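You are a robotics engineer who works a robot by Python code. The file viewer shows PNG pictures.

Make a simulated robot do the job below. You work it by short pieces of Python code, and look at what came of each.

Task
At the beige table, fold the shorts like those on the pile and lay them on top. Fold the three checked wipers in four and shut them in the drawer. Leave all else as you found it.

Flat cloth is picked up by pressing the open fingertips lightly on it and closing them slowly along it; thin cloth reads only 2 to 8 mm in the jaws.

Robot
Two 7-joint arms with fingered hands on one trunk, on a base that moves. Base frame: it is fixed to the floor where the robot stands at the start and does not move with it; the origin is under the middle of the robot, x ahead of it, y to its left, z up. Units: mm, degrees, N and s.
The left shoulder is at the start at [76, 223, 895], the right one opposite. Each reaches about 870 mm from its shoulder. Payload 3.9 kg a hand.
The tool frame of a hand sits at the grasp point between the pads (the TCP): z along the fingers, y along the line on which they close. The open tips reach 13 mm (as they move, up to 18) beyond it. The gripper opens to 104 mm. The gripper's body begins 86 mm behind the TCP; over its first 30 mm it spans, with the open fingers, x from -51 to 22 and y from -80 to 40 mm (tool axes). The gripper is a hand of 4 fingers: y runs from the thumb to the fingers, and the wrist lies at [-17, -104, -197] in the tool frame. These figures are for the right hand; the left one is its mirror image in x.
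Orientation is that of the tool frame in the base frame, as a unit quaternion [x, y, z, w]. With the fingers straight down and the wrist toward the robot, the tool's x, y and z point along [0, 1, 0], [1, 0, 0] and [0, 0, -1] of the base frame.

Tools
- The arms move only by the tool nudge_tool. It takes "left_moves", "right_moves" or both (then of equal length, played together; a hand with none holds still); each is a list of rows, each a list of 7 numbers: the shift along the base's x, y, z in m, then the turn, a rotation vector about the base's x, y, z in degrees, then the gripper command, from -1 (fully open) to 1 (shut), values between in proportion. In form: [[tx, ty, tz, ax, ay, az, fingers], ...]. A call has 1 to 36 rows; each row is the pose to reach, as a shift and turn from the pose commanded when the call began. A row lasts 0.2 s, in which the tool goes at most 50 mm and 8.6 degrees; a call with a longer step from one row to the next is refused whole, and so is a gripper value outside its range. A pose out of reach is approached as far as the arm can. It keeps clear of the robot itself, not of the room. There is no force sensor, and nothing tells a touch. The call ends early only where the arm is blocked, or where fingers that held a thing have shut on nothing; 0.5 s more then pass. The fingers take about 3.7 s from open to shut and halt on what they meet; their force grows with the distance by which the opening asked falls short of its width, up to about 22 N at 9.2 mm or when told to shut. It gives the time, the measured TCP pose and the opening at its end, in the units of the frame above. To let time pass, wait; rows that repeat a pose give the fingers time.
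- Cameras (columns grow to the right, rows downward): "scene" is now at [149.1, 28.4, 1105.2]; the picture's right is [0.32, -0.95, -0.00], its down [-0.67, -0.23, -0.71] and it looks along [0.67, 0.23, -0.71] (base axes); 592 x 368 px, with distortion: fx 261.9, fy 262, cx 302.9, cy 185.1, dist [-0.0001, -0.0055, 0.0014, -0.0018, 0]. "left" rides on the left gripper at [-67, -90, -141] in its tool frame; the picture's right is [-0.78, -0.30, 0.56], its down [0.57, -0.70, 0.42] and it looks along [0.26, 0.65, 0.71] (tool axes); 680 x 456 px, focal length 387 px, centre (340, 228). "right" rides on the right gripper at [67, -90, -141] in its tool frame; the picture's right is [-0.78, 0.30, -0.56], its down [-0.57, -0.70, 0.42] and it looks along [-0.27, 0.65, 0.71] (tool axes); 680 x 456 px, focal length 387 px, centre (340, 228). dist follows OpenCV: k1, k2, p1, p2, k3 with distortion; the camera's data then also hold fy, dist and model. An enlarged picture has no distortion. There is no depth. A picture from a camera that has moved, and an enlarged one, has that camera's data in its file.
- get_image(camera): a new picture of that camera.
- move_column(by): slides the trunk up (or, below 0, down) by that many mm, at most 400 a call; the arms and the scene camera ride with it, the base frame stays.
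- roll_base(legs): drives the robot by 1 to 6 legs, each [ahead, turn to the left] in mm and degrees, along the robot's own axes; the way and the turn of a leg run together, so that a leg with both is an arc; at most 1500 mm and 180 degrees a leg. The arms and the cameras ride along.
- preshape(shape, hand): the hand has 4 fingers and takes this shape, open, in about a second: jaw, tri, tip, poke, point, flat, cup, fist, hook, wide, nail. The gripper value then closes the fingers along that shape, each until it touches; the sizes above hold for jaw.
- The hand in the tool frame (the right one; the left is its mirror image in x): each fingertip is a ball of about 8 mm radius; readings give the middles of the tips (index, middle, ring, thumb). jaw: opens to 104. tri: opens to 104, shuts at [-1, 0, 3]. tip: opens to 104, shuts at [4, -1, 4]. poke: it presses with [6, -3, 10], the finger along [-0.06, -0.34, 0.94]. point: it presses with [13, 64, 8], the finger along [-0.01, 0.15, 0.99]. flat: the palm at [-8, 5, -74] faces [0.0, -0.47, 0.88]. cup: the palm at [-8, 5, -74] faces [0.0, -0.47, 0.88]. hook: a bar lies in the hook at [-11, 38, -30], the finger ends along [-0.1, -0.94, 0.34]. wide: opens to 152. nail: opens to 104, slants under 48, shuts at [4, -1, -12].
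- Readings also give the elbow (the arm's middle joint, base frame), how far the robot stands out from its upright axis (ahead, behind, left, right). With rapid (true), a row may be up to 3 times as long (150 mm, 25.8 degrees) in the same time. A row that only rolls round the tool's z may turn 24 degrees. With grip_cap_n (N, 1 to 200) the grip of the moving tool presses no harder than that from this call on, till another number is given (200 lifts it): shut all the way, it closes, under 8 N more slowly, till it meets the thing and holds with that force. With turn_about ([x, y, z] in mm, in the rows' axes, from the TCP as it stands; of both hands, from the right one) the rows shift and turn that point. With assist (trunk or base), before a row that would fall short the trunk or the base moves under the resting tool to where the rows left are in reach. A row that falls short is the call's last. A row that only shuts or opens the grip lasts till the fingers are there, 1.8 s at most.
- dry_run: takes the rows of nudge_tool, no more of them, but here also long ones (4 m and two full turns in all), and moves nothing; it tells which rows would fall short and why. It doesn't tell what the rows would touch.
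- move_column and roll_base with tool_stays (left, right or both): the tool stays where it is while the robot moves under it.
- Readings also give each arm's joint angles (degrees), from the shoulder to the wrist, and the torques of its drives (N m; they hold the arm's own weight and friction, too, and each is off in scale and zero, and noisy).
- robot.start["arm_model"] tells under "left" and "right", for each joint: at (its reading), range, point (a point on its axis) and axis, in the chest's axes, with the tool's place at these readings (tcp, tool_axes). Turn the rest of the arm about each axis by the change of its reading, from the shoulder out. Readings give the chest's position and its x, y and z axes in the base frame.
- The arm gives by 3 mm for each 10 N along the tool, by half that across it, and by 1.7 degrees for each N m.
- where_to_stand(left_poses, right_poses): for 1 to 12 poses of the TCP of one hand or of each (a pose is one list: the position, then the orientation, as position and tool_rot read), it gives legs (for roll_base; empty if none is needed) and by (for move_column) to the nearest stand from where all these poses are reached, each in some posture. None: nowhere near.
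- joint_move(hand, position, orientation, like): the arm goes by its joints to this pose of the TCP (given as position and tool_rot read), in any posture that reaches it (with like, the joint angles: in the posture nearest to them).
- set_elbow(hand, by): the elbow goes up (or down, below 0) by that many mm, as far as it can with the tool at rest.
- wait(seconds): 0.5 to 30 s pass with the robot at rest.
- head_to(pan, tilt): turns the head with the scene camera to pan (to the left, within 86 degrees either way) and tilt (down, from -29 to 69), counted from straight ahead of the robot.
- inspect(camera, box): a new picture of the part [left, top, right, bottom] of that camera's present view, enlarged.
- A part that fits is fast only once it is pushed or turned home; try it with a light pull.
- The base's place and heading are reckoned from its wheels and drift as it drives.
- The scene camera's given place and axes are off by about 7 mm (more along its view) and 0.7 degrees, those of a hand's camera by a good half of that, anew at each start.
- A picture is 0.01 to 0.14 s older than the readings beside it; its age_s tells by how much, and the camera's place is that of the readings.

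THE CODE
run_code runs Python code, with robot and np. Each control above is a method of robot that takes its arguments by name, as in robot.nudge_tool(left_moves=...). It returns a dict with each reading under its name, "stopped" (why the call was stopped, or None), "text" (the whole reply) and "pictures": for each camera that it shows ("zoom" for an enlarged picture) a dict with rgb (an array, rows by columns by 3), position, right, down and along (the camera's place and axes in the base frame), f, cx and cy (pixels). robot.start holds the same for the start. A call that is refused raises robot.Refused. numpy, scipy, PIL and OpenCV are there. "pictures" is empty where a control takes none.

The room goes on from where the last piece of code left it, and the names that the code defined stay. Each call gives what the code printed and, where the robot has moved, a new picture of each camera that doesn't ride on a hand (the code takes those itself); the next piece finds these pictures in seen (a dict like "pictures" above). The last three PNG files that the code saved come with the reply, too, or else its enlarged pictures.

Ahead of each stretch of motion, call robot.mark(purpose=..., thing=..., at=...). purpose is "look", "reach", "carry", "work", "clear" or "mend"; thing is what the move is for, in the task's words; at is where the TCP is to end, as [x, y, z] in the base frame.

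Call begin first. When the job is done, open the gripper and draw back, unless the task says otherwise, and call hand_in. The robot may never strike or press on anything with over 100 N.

Request:
begin()

```text
The code runs in /workdir/runs/start0.
clock: 0.0
left_position: [503.0, 315.7, 824.0]
left_tool_rot: [0.707, 0.707, 0.001, 0.001]
left_opening: 103.8
left_shape: jaw
left_fingertips: [[-11.5, 59.0, 2.9], [11.2, 59.9, 4.3], [35.0, 60.9, 0.8], [0.1, -60.6, 0.7]]
left_joint angles: [15.9, 68.7, 11.5, 134.7, 65.5, -96.4, 41.2]
left_joint torques: [8.18, 7.92, 6.77, 0.71, -1.04, 0.41, -0.05]
left_elbow: [152.0, 489.9, 809.0]
right_position: [582.0, -145.5, 742.3]
right_tool_rot: [0.706, 0.708, 0.003, 0.0]
right_opening: 103.7
right_shape: jaw
right_fingertips: [[11.3, 59.2, 3.5], [-11.4, 60.2, 4.1], [-35.3, 59.4, 0.4], [-0.1, -59.5, 0.8]]
right_joint angles: [60.3, 69.8, -54.8, 126.9, 52.7, -79.3, 71.2]
right_joint torques: [14.82, 7.31, 9.34, 0.17, -1.45, 0.29, -0.24]
right_elbow: [266.1, -449.1, 890.0]
trunk travel left (down, up): [-347.0, 593.0]
robot x, y, heading: [1.0, 0.7, 0.1]
stands out: [660.0, 230.0, 570.0, 520.0]
chest position: [13.0, 0.1, 896.5]
chest axes: [[0.9999, 0.0, -0.0145], [0.0, 1.0, -0.0001], [0.0145, 0.0001, 0.9999]]
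head pan, tilt: [18.8, 44.2]
at 0 s; pictures: scene
```

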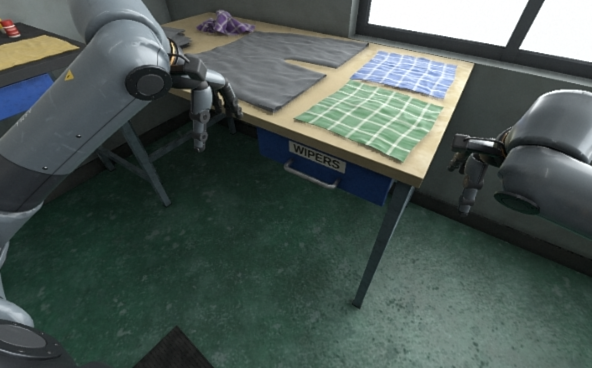

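```python
import numpy as np, json
from PIL import Image
s=robot.start
print({k:(v if k not in('pictures','text') else '...') for k,v in s.items()})
p=s['pictures']['scene']
print({k:v for k,v in p.items() if k!='rgb'})
r=robot.inspect(camera='scene',box=[140,0,490,218])
print(r['text'])
print({k:v for k,v in r['pictures']['zoom'].items() if k!='rgb'}, r['pictures']['zoom']['rgb'].shape)
```

```text
{'stopped': None, 'text': '...', 'clock': 0.0, 'left_position': [503.0, 315.7, 824.0], 'left_tool_rot': [0.707, 0.707, 0.001, 0.001], 'left_opening': 103.8, 'left_shape': 'jaw', 'left_fingertips': [[-11.5, 59.0, 2.9], [11.2, 59.9, 4.3], [35.0, 60.9, 0.8], [0.1, -60.6, 0.7]], 'left_joint angles': [15.9, 68.7, 11.5, 134.7, 65.5, -96.4, 41.2], 'left_joint torques': [8.18, 7.92, 6.77, 0.71, -1.04, 0.41, -0.05], 'left_elbow': [152.0, 489.9, 809.0], 'right_position': [582.0, -145.5, 742.3], 'right_tool_rot': [0.706, 0.708, 0.003, 0.0], 'right_opening': 103.7, 'right_shape': 'jaw', 'right_fingertips': [[11.3, 59.2, 3.5], [-11.4, 60.2, 4.1], [-35.3, 59.4, 0.4], [-0.1, -59.5, 0.8]], 'right_joint angles': [60.3, 69.8, -54.8, 126.9, 52.7, -79.3, 71.2], 'right_joint torques': [14.82, 7.31, 9.34, 0.17, -1.45, 0.29, -0.24], 'right_elbow': [266.1, -449.1, 890.0], 'trunk travel left (down, up)': [-347.0, 593.0], 'robot x, y, heading': [1.0, 0.7, 0.1], 'stands out': [660.0, 230.0, 570.0, 520.0], 'chest position': [13.0, 0.1, 896.5], 'chest axes': [[0.9999, 0.0, -0.0145], [0.0, 1.0, -0.0001], [0.0145, 0.0001, 0.9999]], 'head pan, tilt': [18.8, 44.2], 'pictures': '...', 'arm_model': {'left': {'at': [15.9, 68.72, 11.46, 134.72, 65.46, -96.44, 41.2], 'range': [[-66.0, 170.0], [-23.0, 147.0], [-147.0, 147.0], [2.0, 144.0], [-164.0, 164.0], [-115.0, 115.0], [-172.0, 172.0]], 'point': [[57.1, 153.5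, -1.5], [62.7, 222.8, -0.7], [77.9, 303.0, -30.0], [140.0, 490.0, -85.0], [218.3, 438.1, -22.0], [368.5, 332.7, 132.4], [403.0, 332.7, 89.6]], 'axis': [[0.0043, -0.9553, -0.2955], [0.9579, -0.081, 0.2756], [-0.1753, -0.9248, 0.3377], [0.4134, -0.3805, -0.8273], [-0.5116, 0.6545, -0.5567], [-0.5136, -0.7523, -0.4126], [-0.6271, 0.0009, 0.7789]], 'slides': [False, False, False, False, False, False, False], 'tcp': [479.1, 315.7, -60.7], 'tool_axes': [[0.0007, 1.0, -0.0006], [0.9995, -0.0007, 0.0321], [0.0321, -0.0006, -0.9995]]}, 'right': {'at': [60.32, 69.81, -54.75, 126.88, 52.7, -79.27, 71.21], 'range': [[-66.0, 170.0], [-23.0, 147.0], [-147.0, 147.0], [2.0, 144.0], [-164.0, 164.0], [-115.0, 115.0], [-172.0, 172.0]], 'point': [[57.1, -153.6, -1.5], [74.8, -220.0, 8.6], [120.6, -293.6, 4.8], [252.8, -449.5, -3.2], [320.1, -358.8, 2.7], [449.3, -163.1, 52.5], [483.9, -162.9, 9.8]], 'axis': [[-0.0043, -0.9554, 0.2954], [-0.483, -0.2567, -0.8371], [0.5282, -0.8479, -0.0448], [-0.0085, -0.058, 0.9983], [0.3621, 0.9304, 0.0571], [0.7363, -0.3231, 0.5946], [0.6291, 0.0031, -0.7773]], 'slides': [False, False, False, False, False, False, False], 'tcp': [560.5, -145.6, -140.3], 'tool_axes': [[-0.0012, 1.0, 0.003], [0.9994, 0.0011, 0.0346], [0.0346, 0.0031, -0.9994]]}}}
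{'position': array([ 149.1,   28.4, 1105.2]), 'right': array([ 0.323 , -0.9464, -0.0046]), 'down': array([-0.6696, -0.2251, -0.7078]), 'along': array([ 0.6688,  0.2317, -0.7064]), 'f': 261.9, 'cx': 302.9, 'cy': 185.1, 'fy': 262.0, 'dist': array([-0.0001, -0.0055,  0.0014, -0.0018,  0.    ]), 'model': 'radial', 'age_s': 0.048}
1.68 times; it has an f, cx and cy of its own
{'position': array([ 149.1,   28.4, 1105.2]), 'right': array([ 0.323 , -0.9464, -0.0046]), 'down': array([-0.6696, -0.2251, -0.7078]), 'along': array([ 0.6688,  0.2317, -0.7064]), 'f': 439.5, 'cx': 273.7, 'cy': 316.2, 'age_s': 0.048} (373, 592, 3)
at 0 s; pictures: 002_zoom.png
```

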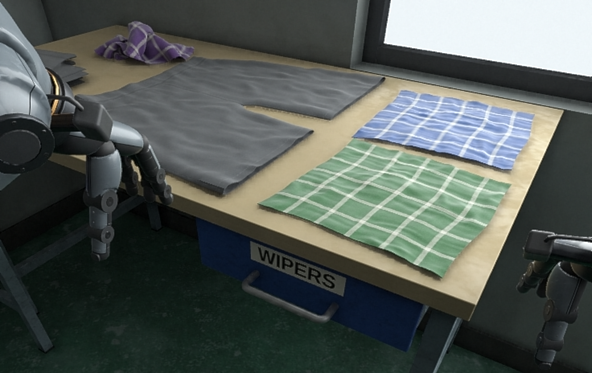

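```python
import cv2
from scipy.spatial.transform import Rotation as Rot
def save(p,name,scale=1):
    im=Image.fromarray(np.asarray(p['rgb']).astype(np.uint8))
    if scale!=1: im=im.resize((int(im.width*scale),int(im.height*scale)),Image.LANCZOS)
    im.save(name)
def ray(p,u,v):
    x=(u-p['cx'])/p['f']; y=(v-p['cy'])/p.get('fy',p['f'])
    if 'dist' in p and p['dist'] is not None:
        K=np.array([[p['f'],0,p['cx']],[0,p.get('fy',p['f']),p['cy']],[0,0,1]])
        x,y=cv2.undistortPoints(np.array([[[u,v]]],float),K,np.array(p['dist'],float))[0,0]
    d=x*np.array(p['right'])+y*np.array(p['down'])+np.array(p['along'])
    return np.array(p['position'],float),d/np.linalg.norm(d)
def onz(p,u,v,z):
    o,d=ray(p,u,v); return o+d*(z-o[2])/d[2]
def proj(p,X):
    X=np.atleast_2d(np.array(X,float))-np.array(p['position'])
    c=np.stack([X@np.array(p['right']),X@np.array(p['down']),X@np.array(p['along'])],1)
    x=c[:,0]/c[:,2];y=c[:,1]/c[:,2]
    if 'dist' in p and p['dist'] is not None:
        k1,k2,p1,p2,k3=p['dist']; r2=x*x+y*y
        rad=1+k1*r2+k2*r2**2+k3*r2**3
        x,y=x*rad+2*p1*x*y+p2*(r2+2*x*x), y*rad+p1*(r2+2*y*y)+2*p2*x*y
    return np.stack([p['cx']+p['f']*x,p['cy']+p.get('fy',p['f'])*y],1)
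def tri(obs):
    A=np.zeros((3,3));b=np.zeros(3)
    for p,u,v in obs:
        o,d=ray(p,u,v);M=np.eye(3)-np.outer(d,d);A+=M;b+=M@o
    X=np.linalg.solve(A,b)
    res=[np.linalg.norm(np.cross(X-ray(p,u,v)[0],ray(p,u,v)[1])) for p,u,v in obs]
    return X,np.round(res,1)
np.set_printoptions(precision=1,suppress=True)
L0=robot.get_image(camera='left')['pictures']['left']
R0=robot.get_image(camera='right')['pictures']['right']
S0=robot.get_image(camera='scene')['pictures']['scene']
save(L0,'L0.png');save(R0,'R0.png');save(S0,'S0.png',2)
print({k:v for k,v in L0.items() if k!='rgb'})
```

```text
{'position': array([412.7, 248.6, 964.2]), 'right': array([-0.3, -0.8, -0.6]), 'down': array([-0.7,  0.6, -0.4]), 'along': array([ 0.7,  0.3, -0.7]), 'f': 386.9, 'cx': 340.0, 'cy': 228.0, 'age_s': 0.041}
at 0 s; pictures: L0.png, R0.png, S0.png
```

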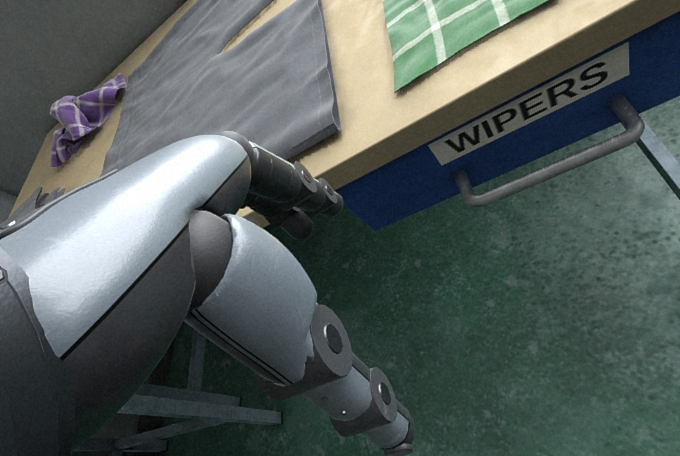

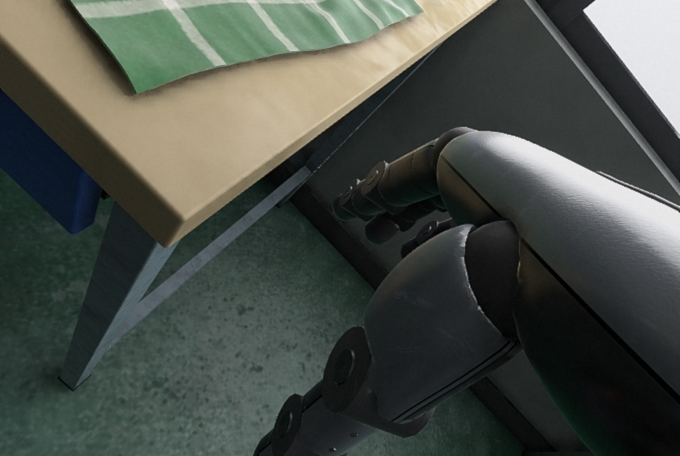

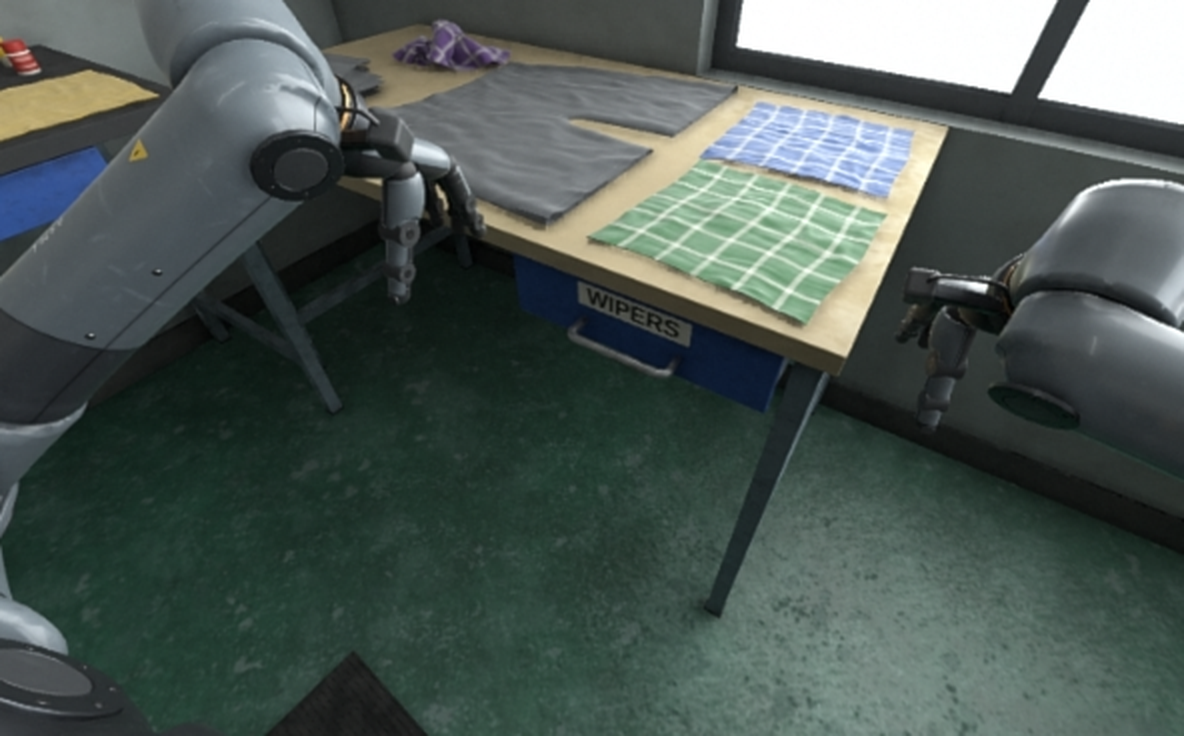

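```python
for n,o in dict(gR=[(S0,403.5,161),(R0,136,93)],gL=[(S0,294.5,119.5),(L0,395,92)],tc=[(S0,422.5,178.5),(R0,184,220)],sh=[(S0,274,111),(L0,341,129)],
   hL=[(S0,286,166),(L0,468,200)],hR=[(S0,333,187),(L0,637,131)],leg=[(S0,357,307),(R0,72,388)],lab=[(S0,289,141),(L0,428,145)],drL=[(S0,259.5,154),(L0,376,230)],drR=[(S0,383,205),(R0,73,233)]).items():
    print(n,*tri(o))
```

```text
gR [593.6 -31.1 768.4] [2.4 2.4]
gL [680.9 233.6 763.9] [0.8 0.8]
tc [564.8 -70.1 760.4] [0.9 0.9]
sh [669.6 283.3 781.3] [3.7 3.7]
hL [622.  237.3 662.3] [1.1 1.1]
hR [593.5 105.4 653.4] [0.4 0.4]
leg [605.1 -48.6 -11. ] [3. 3.]
lab [650.  237.5 721.4] [0.7 0.7]
drL [660.1 329.7 652.6] [4.2 4.2]
drR [591.5 -18.6 634.8] [0.6 0.6]
at 0 s; pictures: none, as the robot has not moved
```

```python
ZT=762
for n,(u,v) in dict(tc=(422.5,178.5),tfr=(474,63),tfl=(209,12),tnl=(163,25),tn=(245,113),tn2=(172,88)).items():
    print(n,onz(S0,u,v,ZT))
def topview(p,z,x0,x1,y0,y1,res=1.0,F=None,grid=100):
    # F: (origin2, angle) frame; image: up=+x, left=+y
    xs=np.arange(x1,x0,-res);ys=np.arange(y1,y0,-res)
    X,Y=np.meshgrid(xs,ys,indexing='ij')
    P=np.stack([X.ravel(),Y.ravel(),np.full(X.size,z)],1)
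    if F is not None:
        o,a=F;c,s=np.cos(a),np.sin(a)
        P=np.stack([o[0]+c*P[:,0]-s*P[:,1],o[1]+s*P[:,0]+c*P[:,1],P[:,2]],1)
    uv=proj(p,P).astype(np.float32)
    front=((P-np.array(p['position']))@np.array(p['along']))>1
    uv[~front]=-10
    im=cv2.remap(np.asarray(p['rgb']).astype(np.uint8),uv[:,0].reshape(X.shape),uv[:,1].reshape(X.shape),cv2.INTER_CUBIC)
    im=np.ascontiguousarray(im)
    if grid:
        ov=im.copy()
        for x in np.arange(np.ceil(x0/grid)*grid,x1,grid):
            r=int(round((x1-x)/res));cv2.line(ov,(0,r),(im.shape[1],r),(255,0,0),1);cv2.putText(im,str(int(x)),(2,r-2),0,0.4,(255,255,0),1);cv2.putText(ov,str(int(x)),(2,r-2),0,0.4,(255,255,0),1)
        for y in np.arange(np.ceil(y0/grid)*grid,y1,grid):
            c=int(round((y1-y)/res));cv2.line(ov,(c,0),(c,im.shape[0]),(255,0,0),1);cv2.putText(im,str(int(y)),(c+2,12),0,0.4,(255,255,0),1);cv2.putText(ov,str(int(y)),(c+2,12),0,0.4,(255,255,0),1)
        im=cv2.addWeighted(im,0.65,ov,0.35,0)
    return im
Image.fromarray(topview(S0,ZT,400,1800,-400,1500,2)).save('top.png')
z=robot.inspect(camera='scene',box=[140,0,280,87])
```

```text
tc [563.6 -69.  762. ]
tfr [1238.3 -231.8  762. ]
tfl [1602.6 1078.2  762. ]
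tnl [1302.9 1141.9  762. ]
tn [674.8 366.4 762. ]
tn2 [737.  640.9 762. ]
at 0 s; pictures: top.png
```

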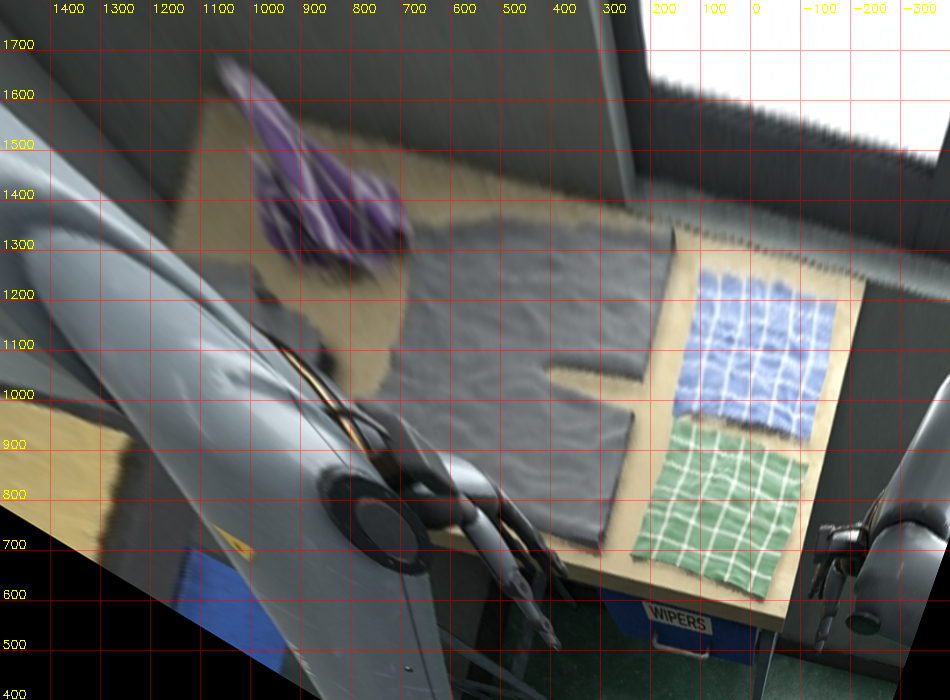

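```python
robot.mark(purpose="look",thing="the table with shorts and wipers",at=[503,316,1174])
r=robot.move_column(by=350)
print(r['text'])
r=robot.head_to(pan=32,tilt=38)
S1=robot.get_image(camera='scene')['pictures']['scene']
save(S1,'S1.png',2)
print({k:v for k,v in S1.items() if k!='rgb'})
```

```text
clock: 4.8
left_position: [503.4, 315.8, 1173.2]
left_tool_rot: [0.707, 0.707, 0.001, 0.001]
left_opening: 103.8
left_shape: jaw
left_fingertips: [[-11.5, 59.0, 2.9], [11.2, 59.9, 4.3], [35.0, 60.9, 0.8], [0.1, -60.6, 0.7]]
left_joint angles: [14.9, 68.7, 12.5, 135.6, 65.7, -96.7, 41.4]
left_joint torques: [8.44, 8.48, 6.94, 0.36, -0.96, 0.32, 0.0]
left_elbow: [148.0, 491.0, 1158.0]
right_position: [582.5, -145.2, 1090.5]
right_tool_rot: [0.706, 0.708, 0.002, 0.0]
right_opening: 103.7
right_shape: jaw
right_fingertips: [[11.3, 59.2, 3.5], [-11.4, 60.2, 4.1], [-35.0, 60.3, -0.4], [-0.1, -59.5, 0.8]]
right_joint angles: [60.1, 70.3, -54.8, 127.9, 52.7, -79.4, 71.7]
right_joint torques: [15.22, 7.93, 9.72, 0.09, -1.37, 0.21, -0.27]
right_elbow: [264.1, -450.7, 1240.0]
trunk travel left (down, up): [-697.0, 243.0]
robot x, y, heading: [1.0, 0.7, 0.1]
stands out: [660.0, 230.0, 570.0, 520.0]
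chest position: [18.0, 0.1, 1246.0]
chest axes: [[0.9999, 0.0001, -0.0146], [-0.0001, 1.0, 0.0], [0.0146, 0.0, 0.9999]]
head pan, tilt: [18.8, 44.2]
{'position': array([ 149.9,   49.2, 1464.4]), 'right': array([ 0.5, -0.8, -0. ]), 'down': array([-0.5, -0.3, -0.8]), 'along': array([ 0.7,  0.4, -0.6]), 'f': 261.9, 'cx': 302.9, 'cy': 185.1, 'fy': 262.0, 'dist': array([-0., -0.,  0., -0.,  0.]), 'model': 'radial', 'age_s': 0.054}
at 6 s; pictures: scene, S1.png
```

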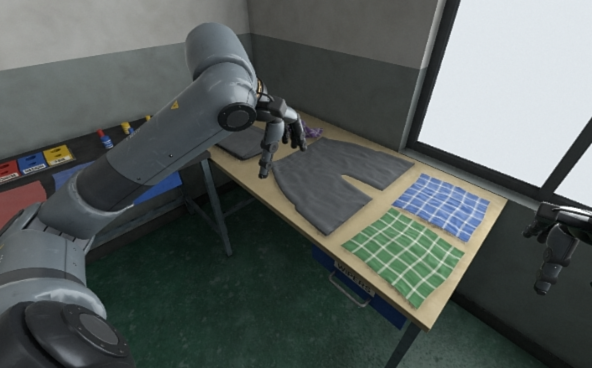

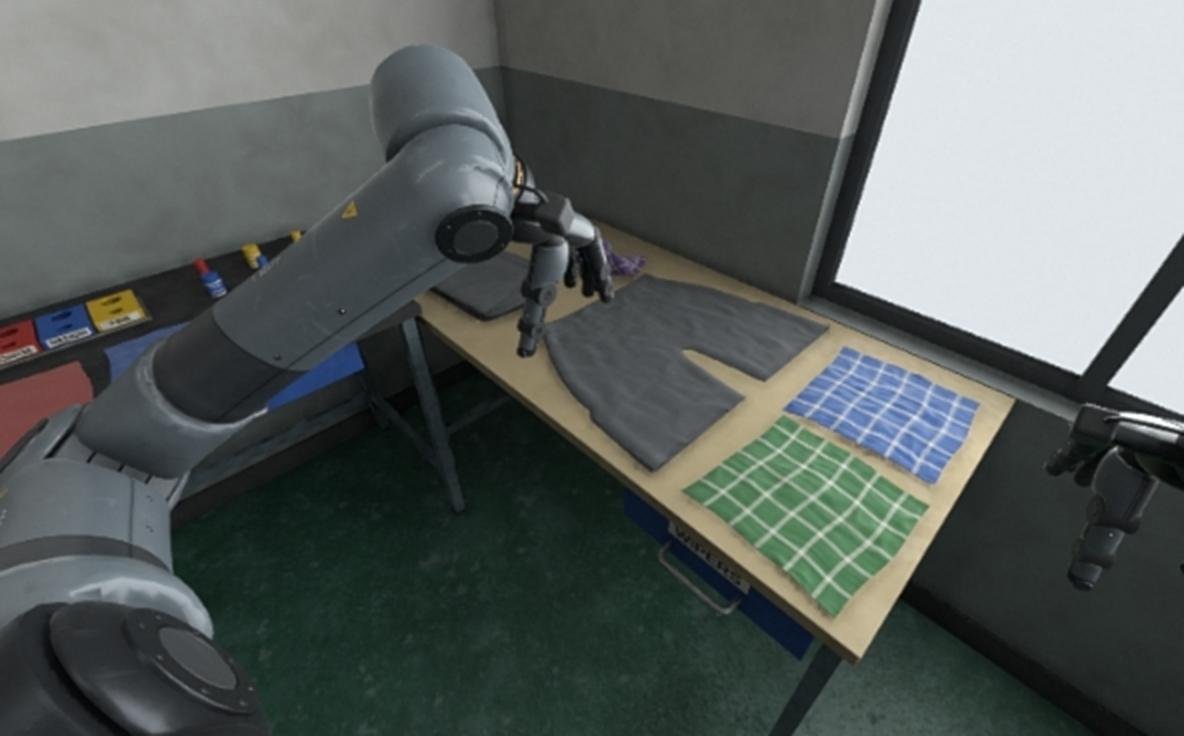

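```python
np.set_printoptions(precision=2,suppress=True)
L1=robot.get_image(camera='left')['pictures']['left']
R1=robot.get_image(camera='right')['pictures']['right']
save(L1,'L1.png',1.5)
Z1=robot.inspect(camera='scene',box=[195,100,425,243])['pictures']['zoom'];save(Z1,'Z1.png',2)
Image.fromarray(topview(S1,ZT,-200,1800,-400,1800,2)).save('top.png')
```

```text
at 6 s; pictures: L1.png, Z1.png, top.png
```

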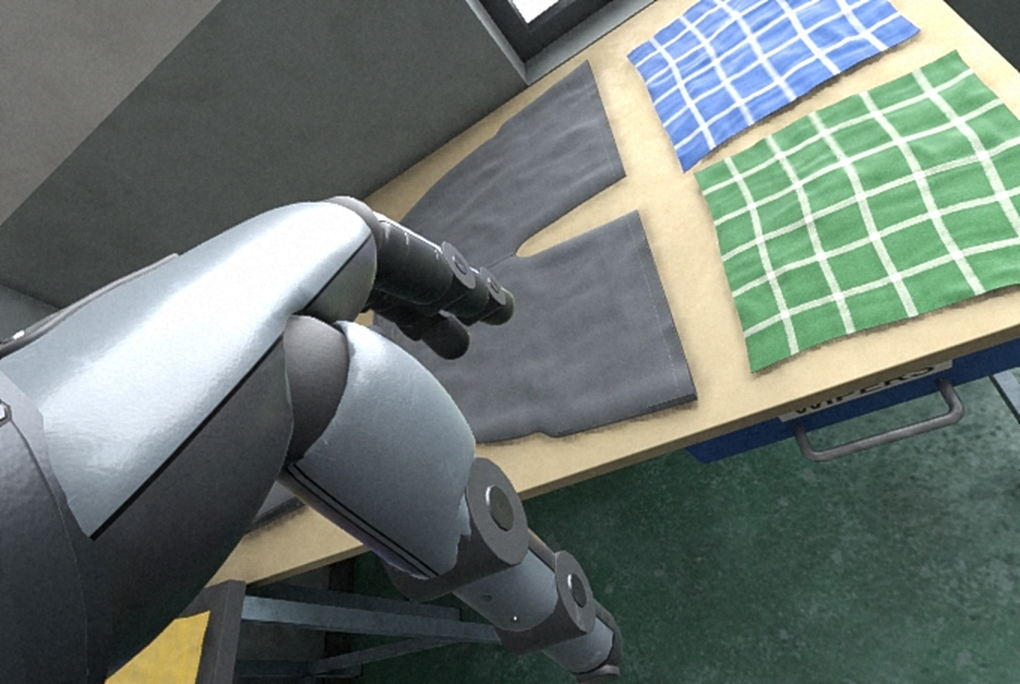

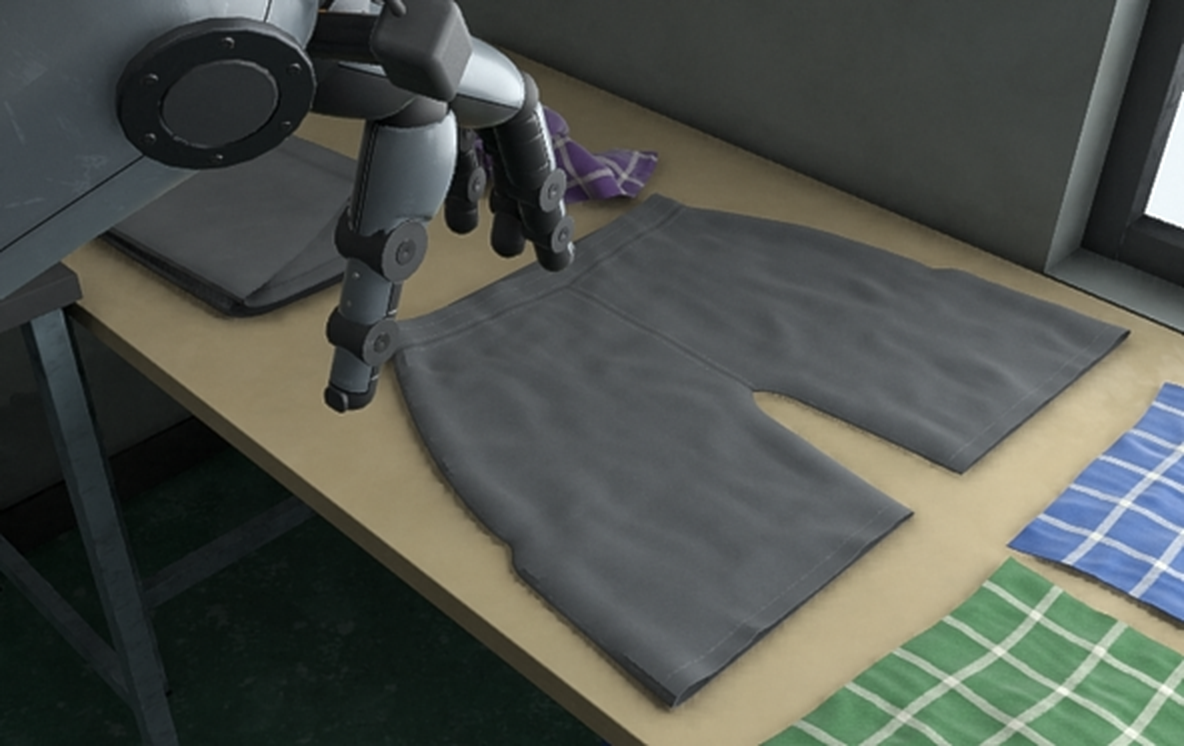

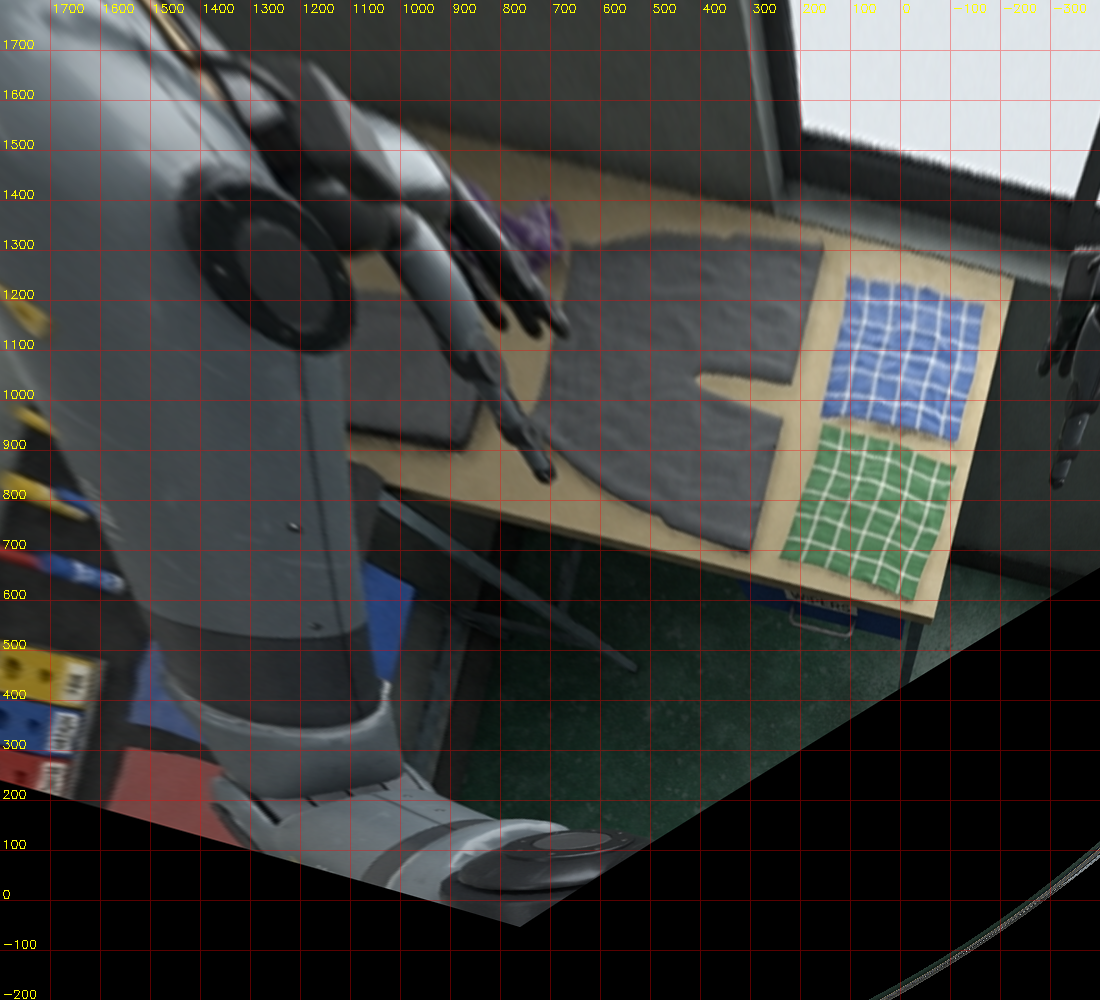

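```python
robot.mark(purpose="look",thing="the floor in front of the table",at=[503,316,1174])
r=robot.head_to(pan=45,tilt=69)
S2=robot.get_image(camera='scene')['pictures']['scene']
save(S2,'S2.png',2)
print({k:v for k,v in S2.items() if k!='rgb'})
```

```text
{'position': array([ 112.3,   41.7, 1423.4]), 'right': array([ 0.71, -0.71, -0.01]), 'down': array([-0.66, -0.66, -0.35]), 'along': array([ 0.24,  0.26, -0.94]), 'f': 261.9, 'cx': 302.9, 'cy': 185.1, 'fy': 262.0, 'dist': array([-0.  , -0.01,  0.  , -0.  ,  0.  ]), 'model': 'radial', 'age_s': 0.041}
at 7 s; pictures: scene, S2.png
```

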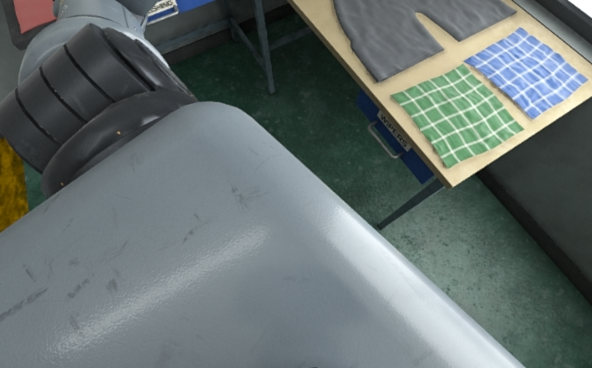

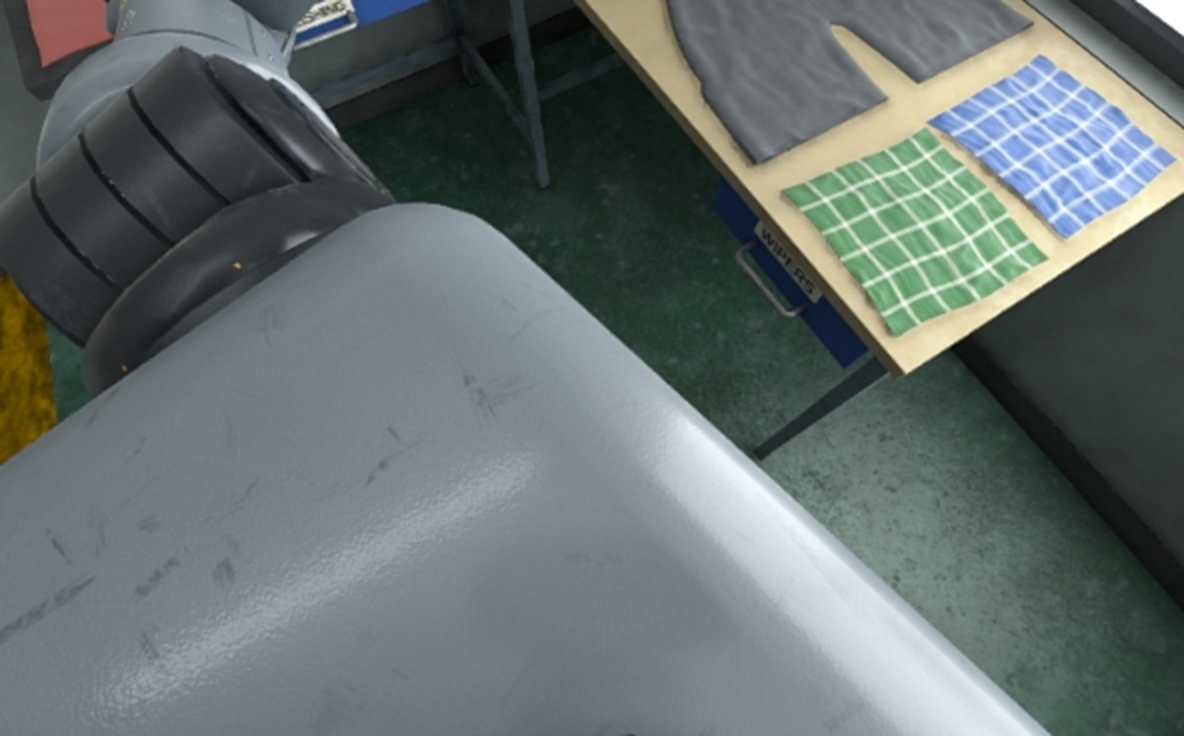

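```python
for z in [0,10,200,300,400,500,600,700,800,900,950]:
    X=onz(S0,177,326,z)
    print(z,X,'S1',proj(S1,X)[0],'S2',proj(S2,X)[0],'L0',proj(L0,X)[0],'L1',proj(L1,X)[0])
print('bench leg foot',tri([(S1,229,255),(S2,272,93),(S0,168,206)]))
print('bench corner',tri([(S1,210,156),(L1,163,388)]))
im=Image.fromarray(S0['rgb']).crop((0,280,260,368)).resize((1040,352),Image.LANCZOS)
Image.fromarray(np.clip(np.asarray(im).astype(float)*2.5,0,255).astype(np.uint8)).save('c.png')
```

```text
0 [307.27 603.92   0.  ] S1 [223.94 369.08] S2 [260.6  185.64] L0 [499.   602.28] L1 [536.79 564.94]
10 [305.84 598.71  10.  ] S1 [224.1  369.34] S2 [260.74 185.79] L0 [500.52 603.86] L1 [538.28 565.74]
200 [278.64 499.77 200.  ] S1 [227.72 375.15] S2 [263.79 189.14] L0 [539.88 644.76] L1 [573.6  584.79]
300 [264.33 447.7  300.  ] S1 [230.15 379.05] S2 [265.83 191.37] L0 [573.79 680.  ] L1 [599.68 598.86]
400 [250.02 395.62 400.  ] S1 [233.1  383.79] S2 [268.29 194.06] L0 [626.8  735.08] L1 [634.2  617.48]
500 [235.71 343.55 500.  ] S1 [236.77 389.66] S2 [271.3  197.37] L0 [721.36 833.34] L1 [682.02 643.27]
600 [221.4  291.48 600.  ] S1 [241.42 397.12] S2 [275.08 201.52] L0 [ 937.79 1058.24] L1 [752.67 681.38]
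700 [207.09 239.4  700.  ] S1 [247.54 406.92] S2 [279.98 206.89] L0 [1938.77 2098.36] L1 [867.64 743.4 ]
800 [192.78 187.33 800.  ] S1 [255.94 420.33] S2 [286.56 214.11] L0 [-1526.27 -1502.21] L1 [1087.69  862.09]
900 [178.47 135.25 900.  ] S1 [268.18 439.82] S2 [295.89 224.35] L0 [-206.21 -130.52] L1 [1678.04 1180.53]
950 [171.31 109.22 950.  ] S1 [276.67 453.28] S2 [302.17 231.26] L0 [-54.35  27.28] L1 [2616.34 1686.65]
bench leg foot (array([ 802.07, 1048.48,   -0.6 ]), array([6. , 3.9, 2.1]))
bench corner (array([ 900.48, 1105.25,  697.68]), array([13., 13.]))
at 7 s; pictures: c.png
```

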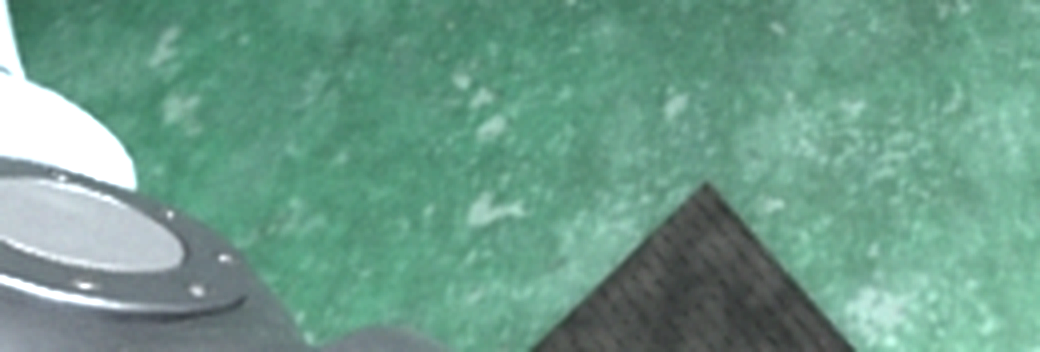

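```python
r=robot.head_to(pan=40,tilt=46)
S3=robot.get_image(camera='scene')['pictures']['scene']
im=Image.fromarray(np.clip(S3['rgb'].astype(float)*1.8,0,255).astype(np.uint8)).resize((1184,736),Image.LANCZOS);im.save('S3.png')
for z in [0,200,400]:
    print(proj(S3,onz(S0,177,326,z)))
```

```text
[[246.84 307.62]]
[[250.23 312.81]]
[[255.04 320.2 ]]
at 9 s; pictures: scene, S3.png
```

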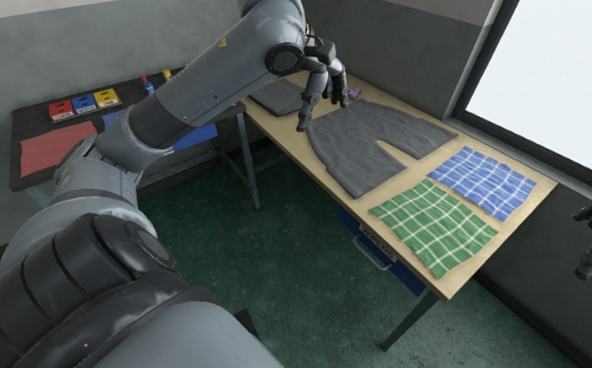

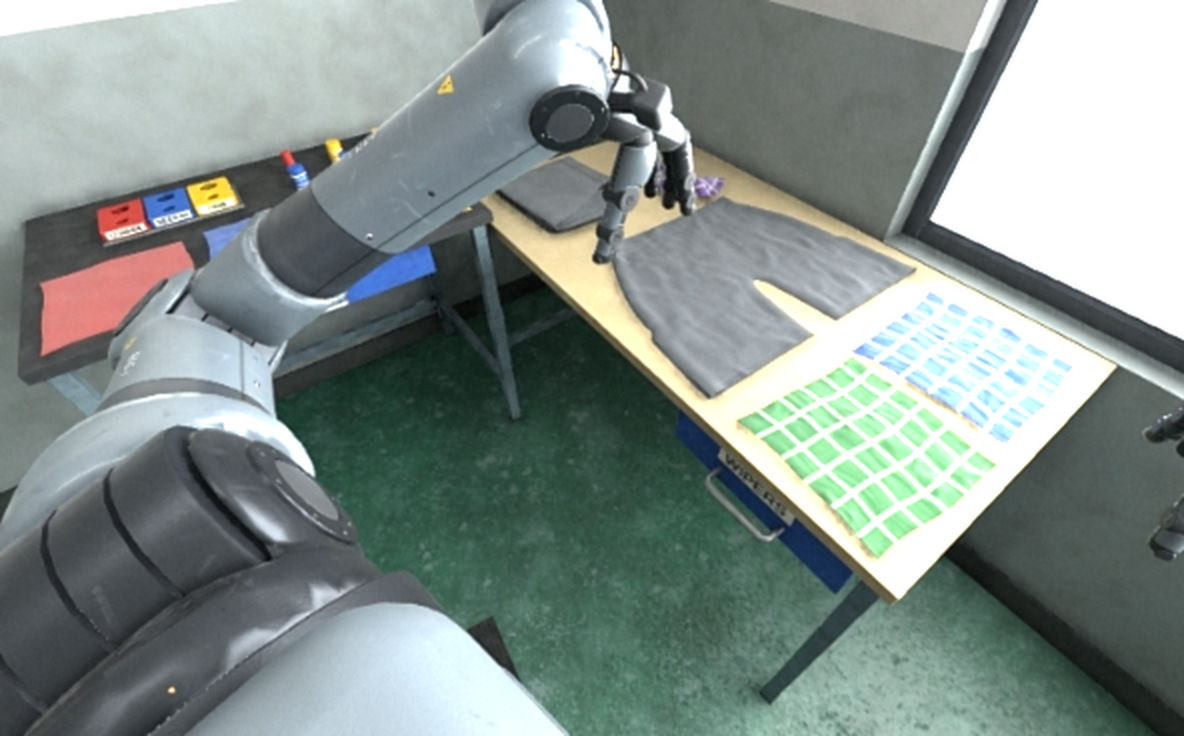

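```python
Z3=robot.inspect(camera='scene',box=[232,62,332,124])['pictures']['zoom']
def enh(p,name,g=2.0,scale=2,lo=0):
    a=np.clip((p['rgb'].astype(float)-lo)*g,0,255).astype(np.uint8)
    im=Image.fromarray(a);im.resize((int(im.width*scale),int(im.height*scale)),Image.LANCZOS).save(name)
enh(Z3,'Z3.png',2.2)
Z3b=robot.inspect(camera='scene',box=[0,50,250,205])['pictures']['zoom'];enh(Z3b,'Z3b.png',1.8)
print(tri([(S3,246,105),(S1,210,152)]))
for z in [800,850,900]: print(z,onz(S3,246,105,z),onz(S3,9,188,z))
```

```text
(array([710.34, 839.15, 918.56]), array([0.1, 0.1]))
800 [ 837.68 1012.97  800.  ] [ -51.43 1232.56  800.  ]
850 [783.95 939.58 850.  ] [ -36.99 1142.33  850.  ]
900 [730.23 866.18 900.  ] [ -22.55 1052.1   900.  ]
at 9 s; pictures: Z3.png, Z3b.png
```

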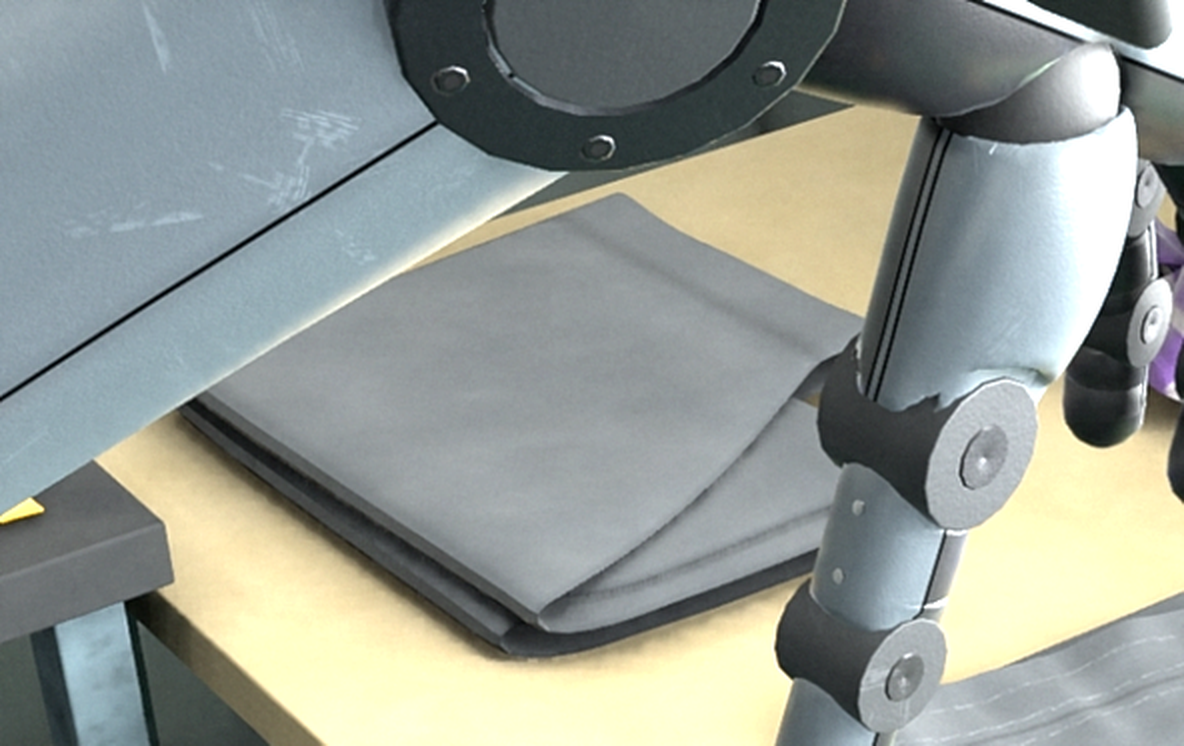

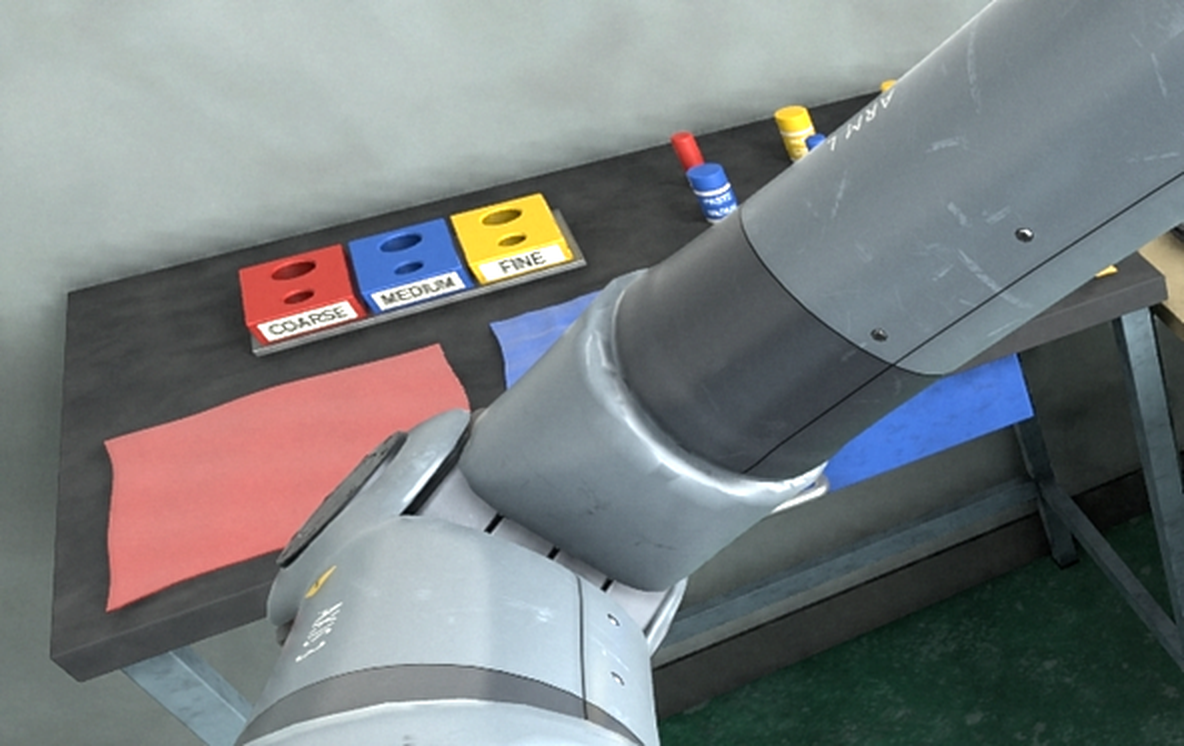

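```python
Z4=robot.inspect(camera='scene',box=[270,80,570,310])['pictures']['zoom']
print(Z4['rgb'].shape,Z4['f'])
A=np.radians(-13.7);O=np.array([564.,-69.])
def T2B(u,v,z=None):
    c,s=np.cos(A),np.sin(A);xy=O+np.array([c*u-s*v,s*u+c*v])
    return xy if z is None else np.array([xy[0],xy[1],z])
def B2T(X):
    c,s=np.cos(A),np.sin(A);d=np.array(X[:2])-O
    return np.array([c*d[0]+s*d[1],-s*d[0]+c*d[1]]+list(X[2:]))
def tv(p,z=762,u0=-100,u1=760,v0=-60,v1=1450,res=1.2,grid=100,g=1.0):
    im=topview(p,z,u0,u1,v0,v1,res,(O,A),grid)
    return np.clip(im.astype(float)*g,0,255).astype(np.uint8)
Image.fromarray(tv(Z4,g=1.3)).save('t1.png')
Image.fromarray(tv(Z1,g=1.5)).save('t2.png')
Image.fromarray(tv(Z3,z=790,u0=0,u1=500,v0=850,v1=1400,res=0.7,g=2)).save('t3.png')
```

```text
(373, 592, 3) 419.9
at 9 s; pictures: t1.png, t2.png, t3.png
```

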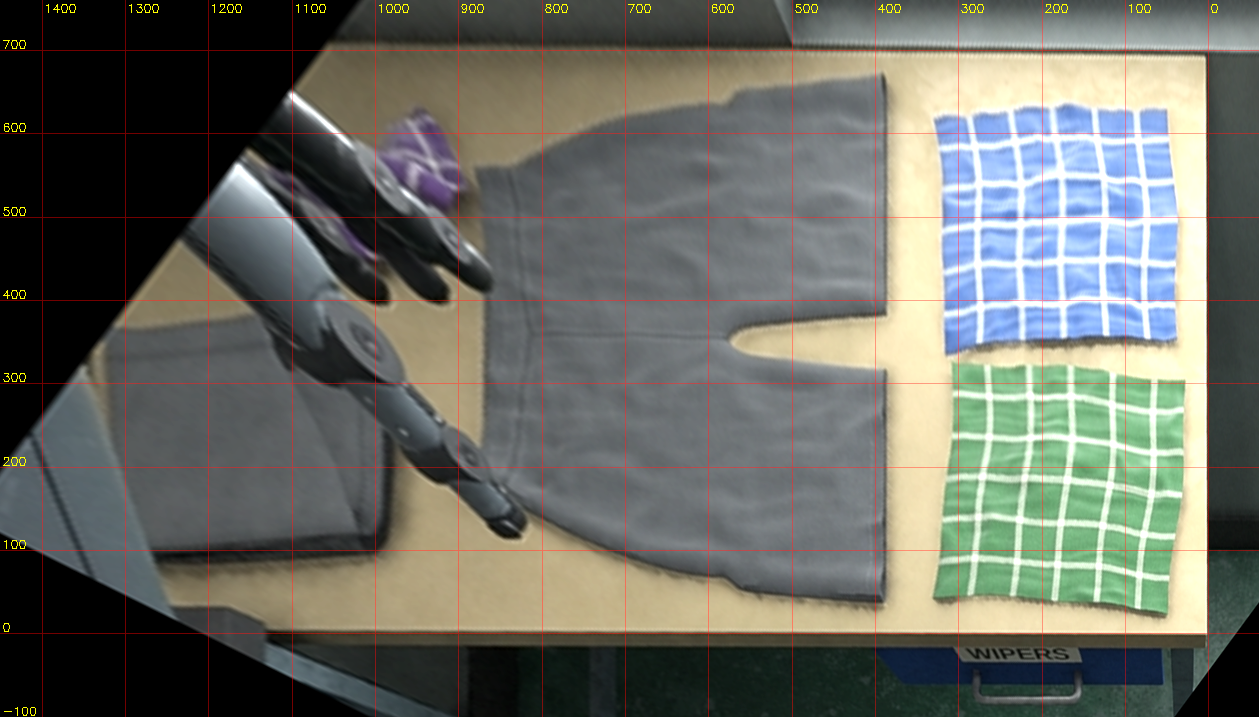

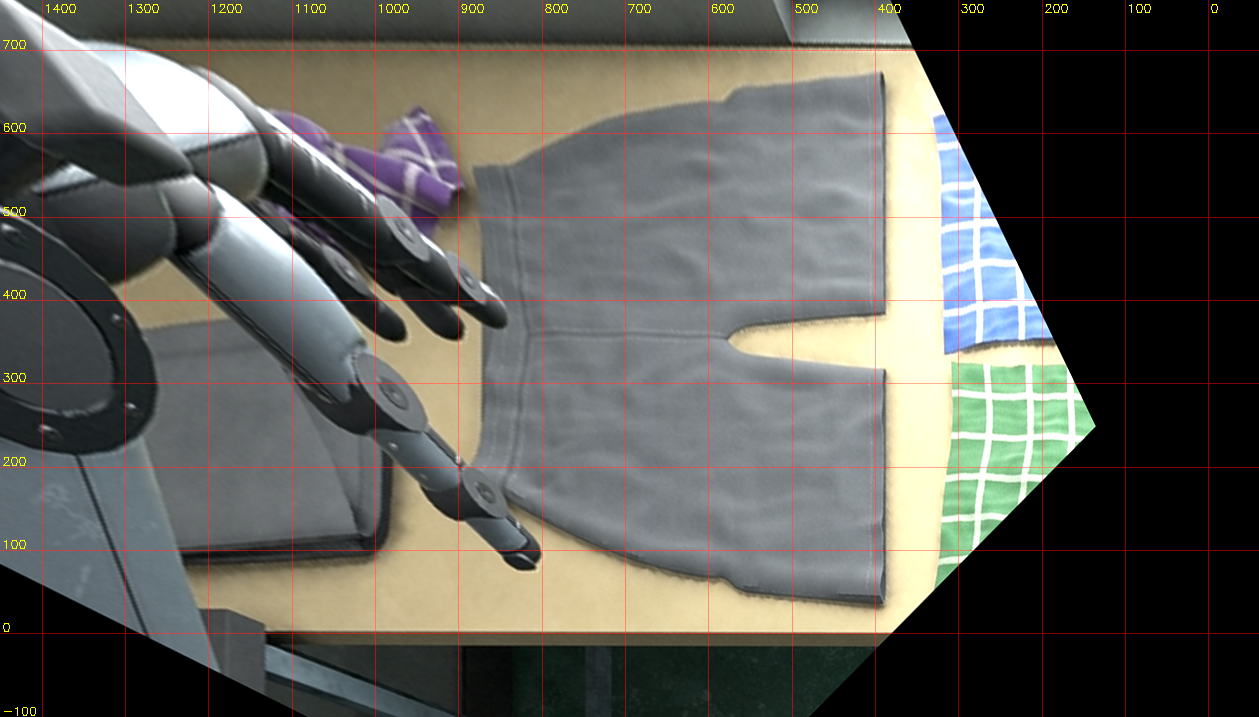

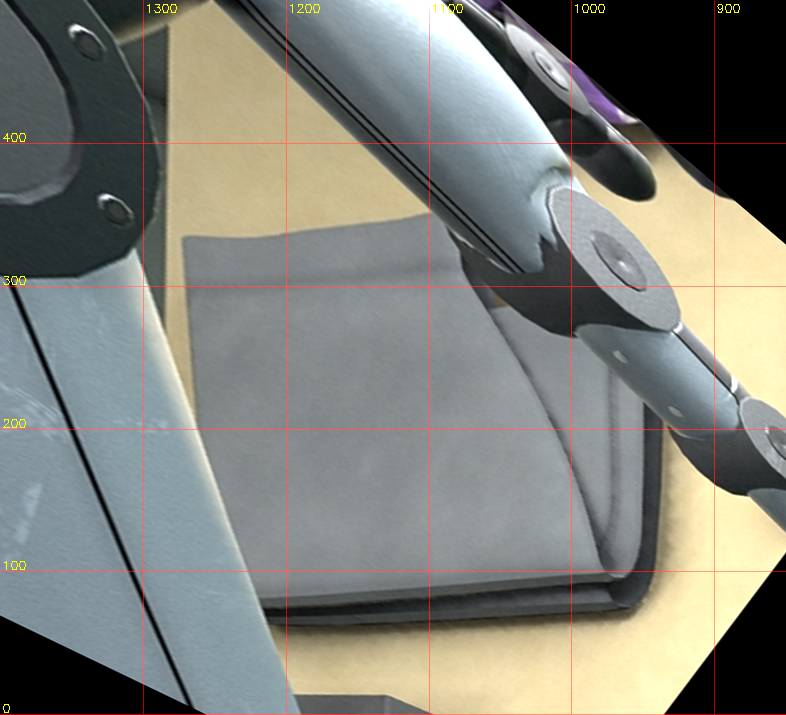

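```python
for nm,p,pts in [('S2',S2,[(250,117),(350,205),(525,367)]),('S3',S3,[(222,307),(282,367)])]:
    for z in [1340,1300,1250,1000,762,300]:
        print(nm,z,[np.round(onz(p,u,v,z)[:2]) for u,v in pts])
AM=robot.start['arm_model']
def fk(side,q,allpts=False):
    m=AM[side];R=np.eye(3);t=np.zeros(3);pts=[];axs=[]
    for i in range(7):
        a=np.array(m['axis'][i]);a=a/np.linalg.norm(a);p=np.array(m['point'][i])
        pts.append(R@p+t);axs.append(R@a)
        Ri=Rot.from_rotvec(a*np.radians(q[i]-m['at'][i])).as_matrix()
        t=t+R@(p-Ri@p);R=R@Ri
    P=R@np.array(m['tcp'])+t;M=R@np.array(m['tool_axes']).T
    return (P,M,np.array(pts),np.array(axs)) if allpts else (P,M)
st=r
def chest(st):
    return np.array(st['chest position']),np.array(st['chest axes']).T
for side in ['left','right']:
    c,C=chest(st);P,M,pts,_=fk(side,st[side+'_joint angles'],True)
    print(c+C@P,st[side+'_position'],c+C@pts[3],c+C@pts[5]);print(C@M)
```

```text
S2 1340 [array([139.,  98.]), array([140.,  49.]), array([139., -15.])]
S2 1300 [array([152., 125.]), array([153.,  52.]), array([152., -42.])]
S2 1250 [array([169., 159.]), array([170.,  56.]), array([168., -76.])]
S2 1000 [array([250., 329.]), array([253.,  76.]), array([ 249., -247.])]
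S2 762 [array([327., 490.]), array([332.,  96.]), array([ 326., -409.])]
S2 300 [array([478., 803.]), array([485., 134.]), array([ 475., -724.])]
S3 1340 [array([144., 106.]), array([145.,  73.])]
S3 1300 [array([146., 124.]), array([147.,  79.])]
S3 1250 [array([149., 146.]), array([151.,  87.])]
S3 1000 [array([164., 259.]), array([168., 126.])]
S3 762 [array([179., 365.]), array([184., 163.])]
S3 300 [array([207., 573.]), array([216., 235.])]
[ 491.14  315.51 1178.29] [503.3, 315.8, 1173.8] [ 153.62  490.73 1157.98] [ 383.54  332.35 1373.1 ]
[[ 0.    1.    0.02]
 [ 1.   -0.    0.  ]
 [ 0.    0.02 -1.  ]]
[ 571.47 -144.39 1097.69] [582.5, -145.3, 1091.5] [ 268.83 -450.74 1240.08] [ 463.2  -162.19 1292.13]
[[-0.    1.    0.02]
 [ 1.    0.    0.  ]
 [ 0.    0.02 -1.  ]]
at 9 s; pictures: none, as the robot has not moved
```

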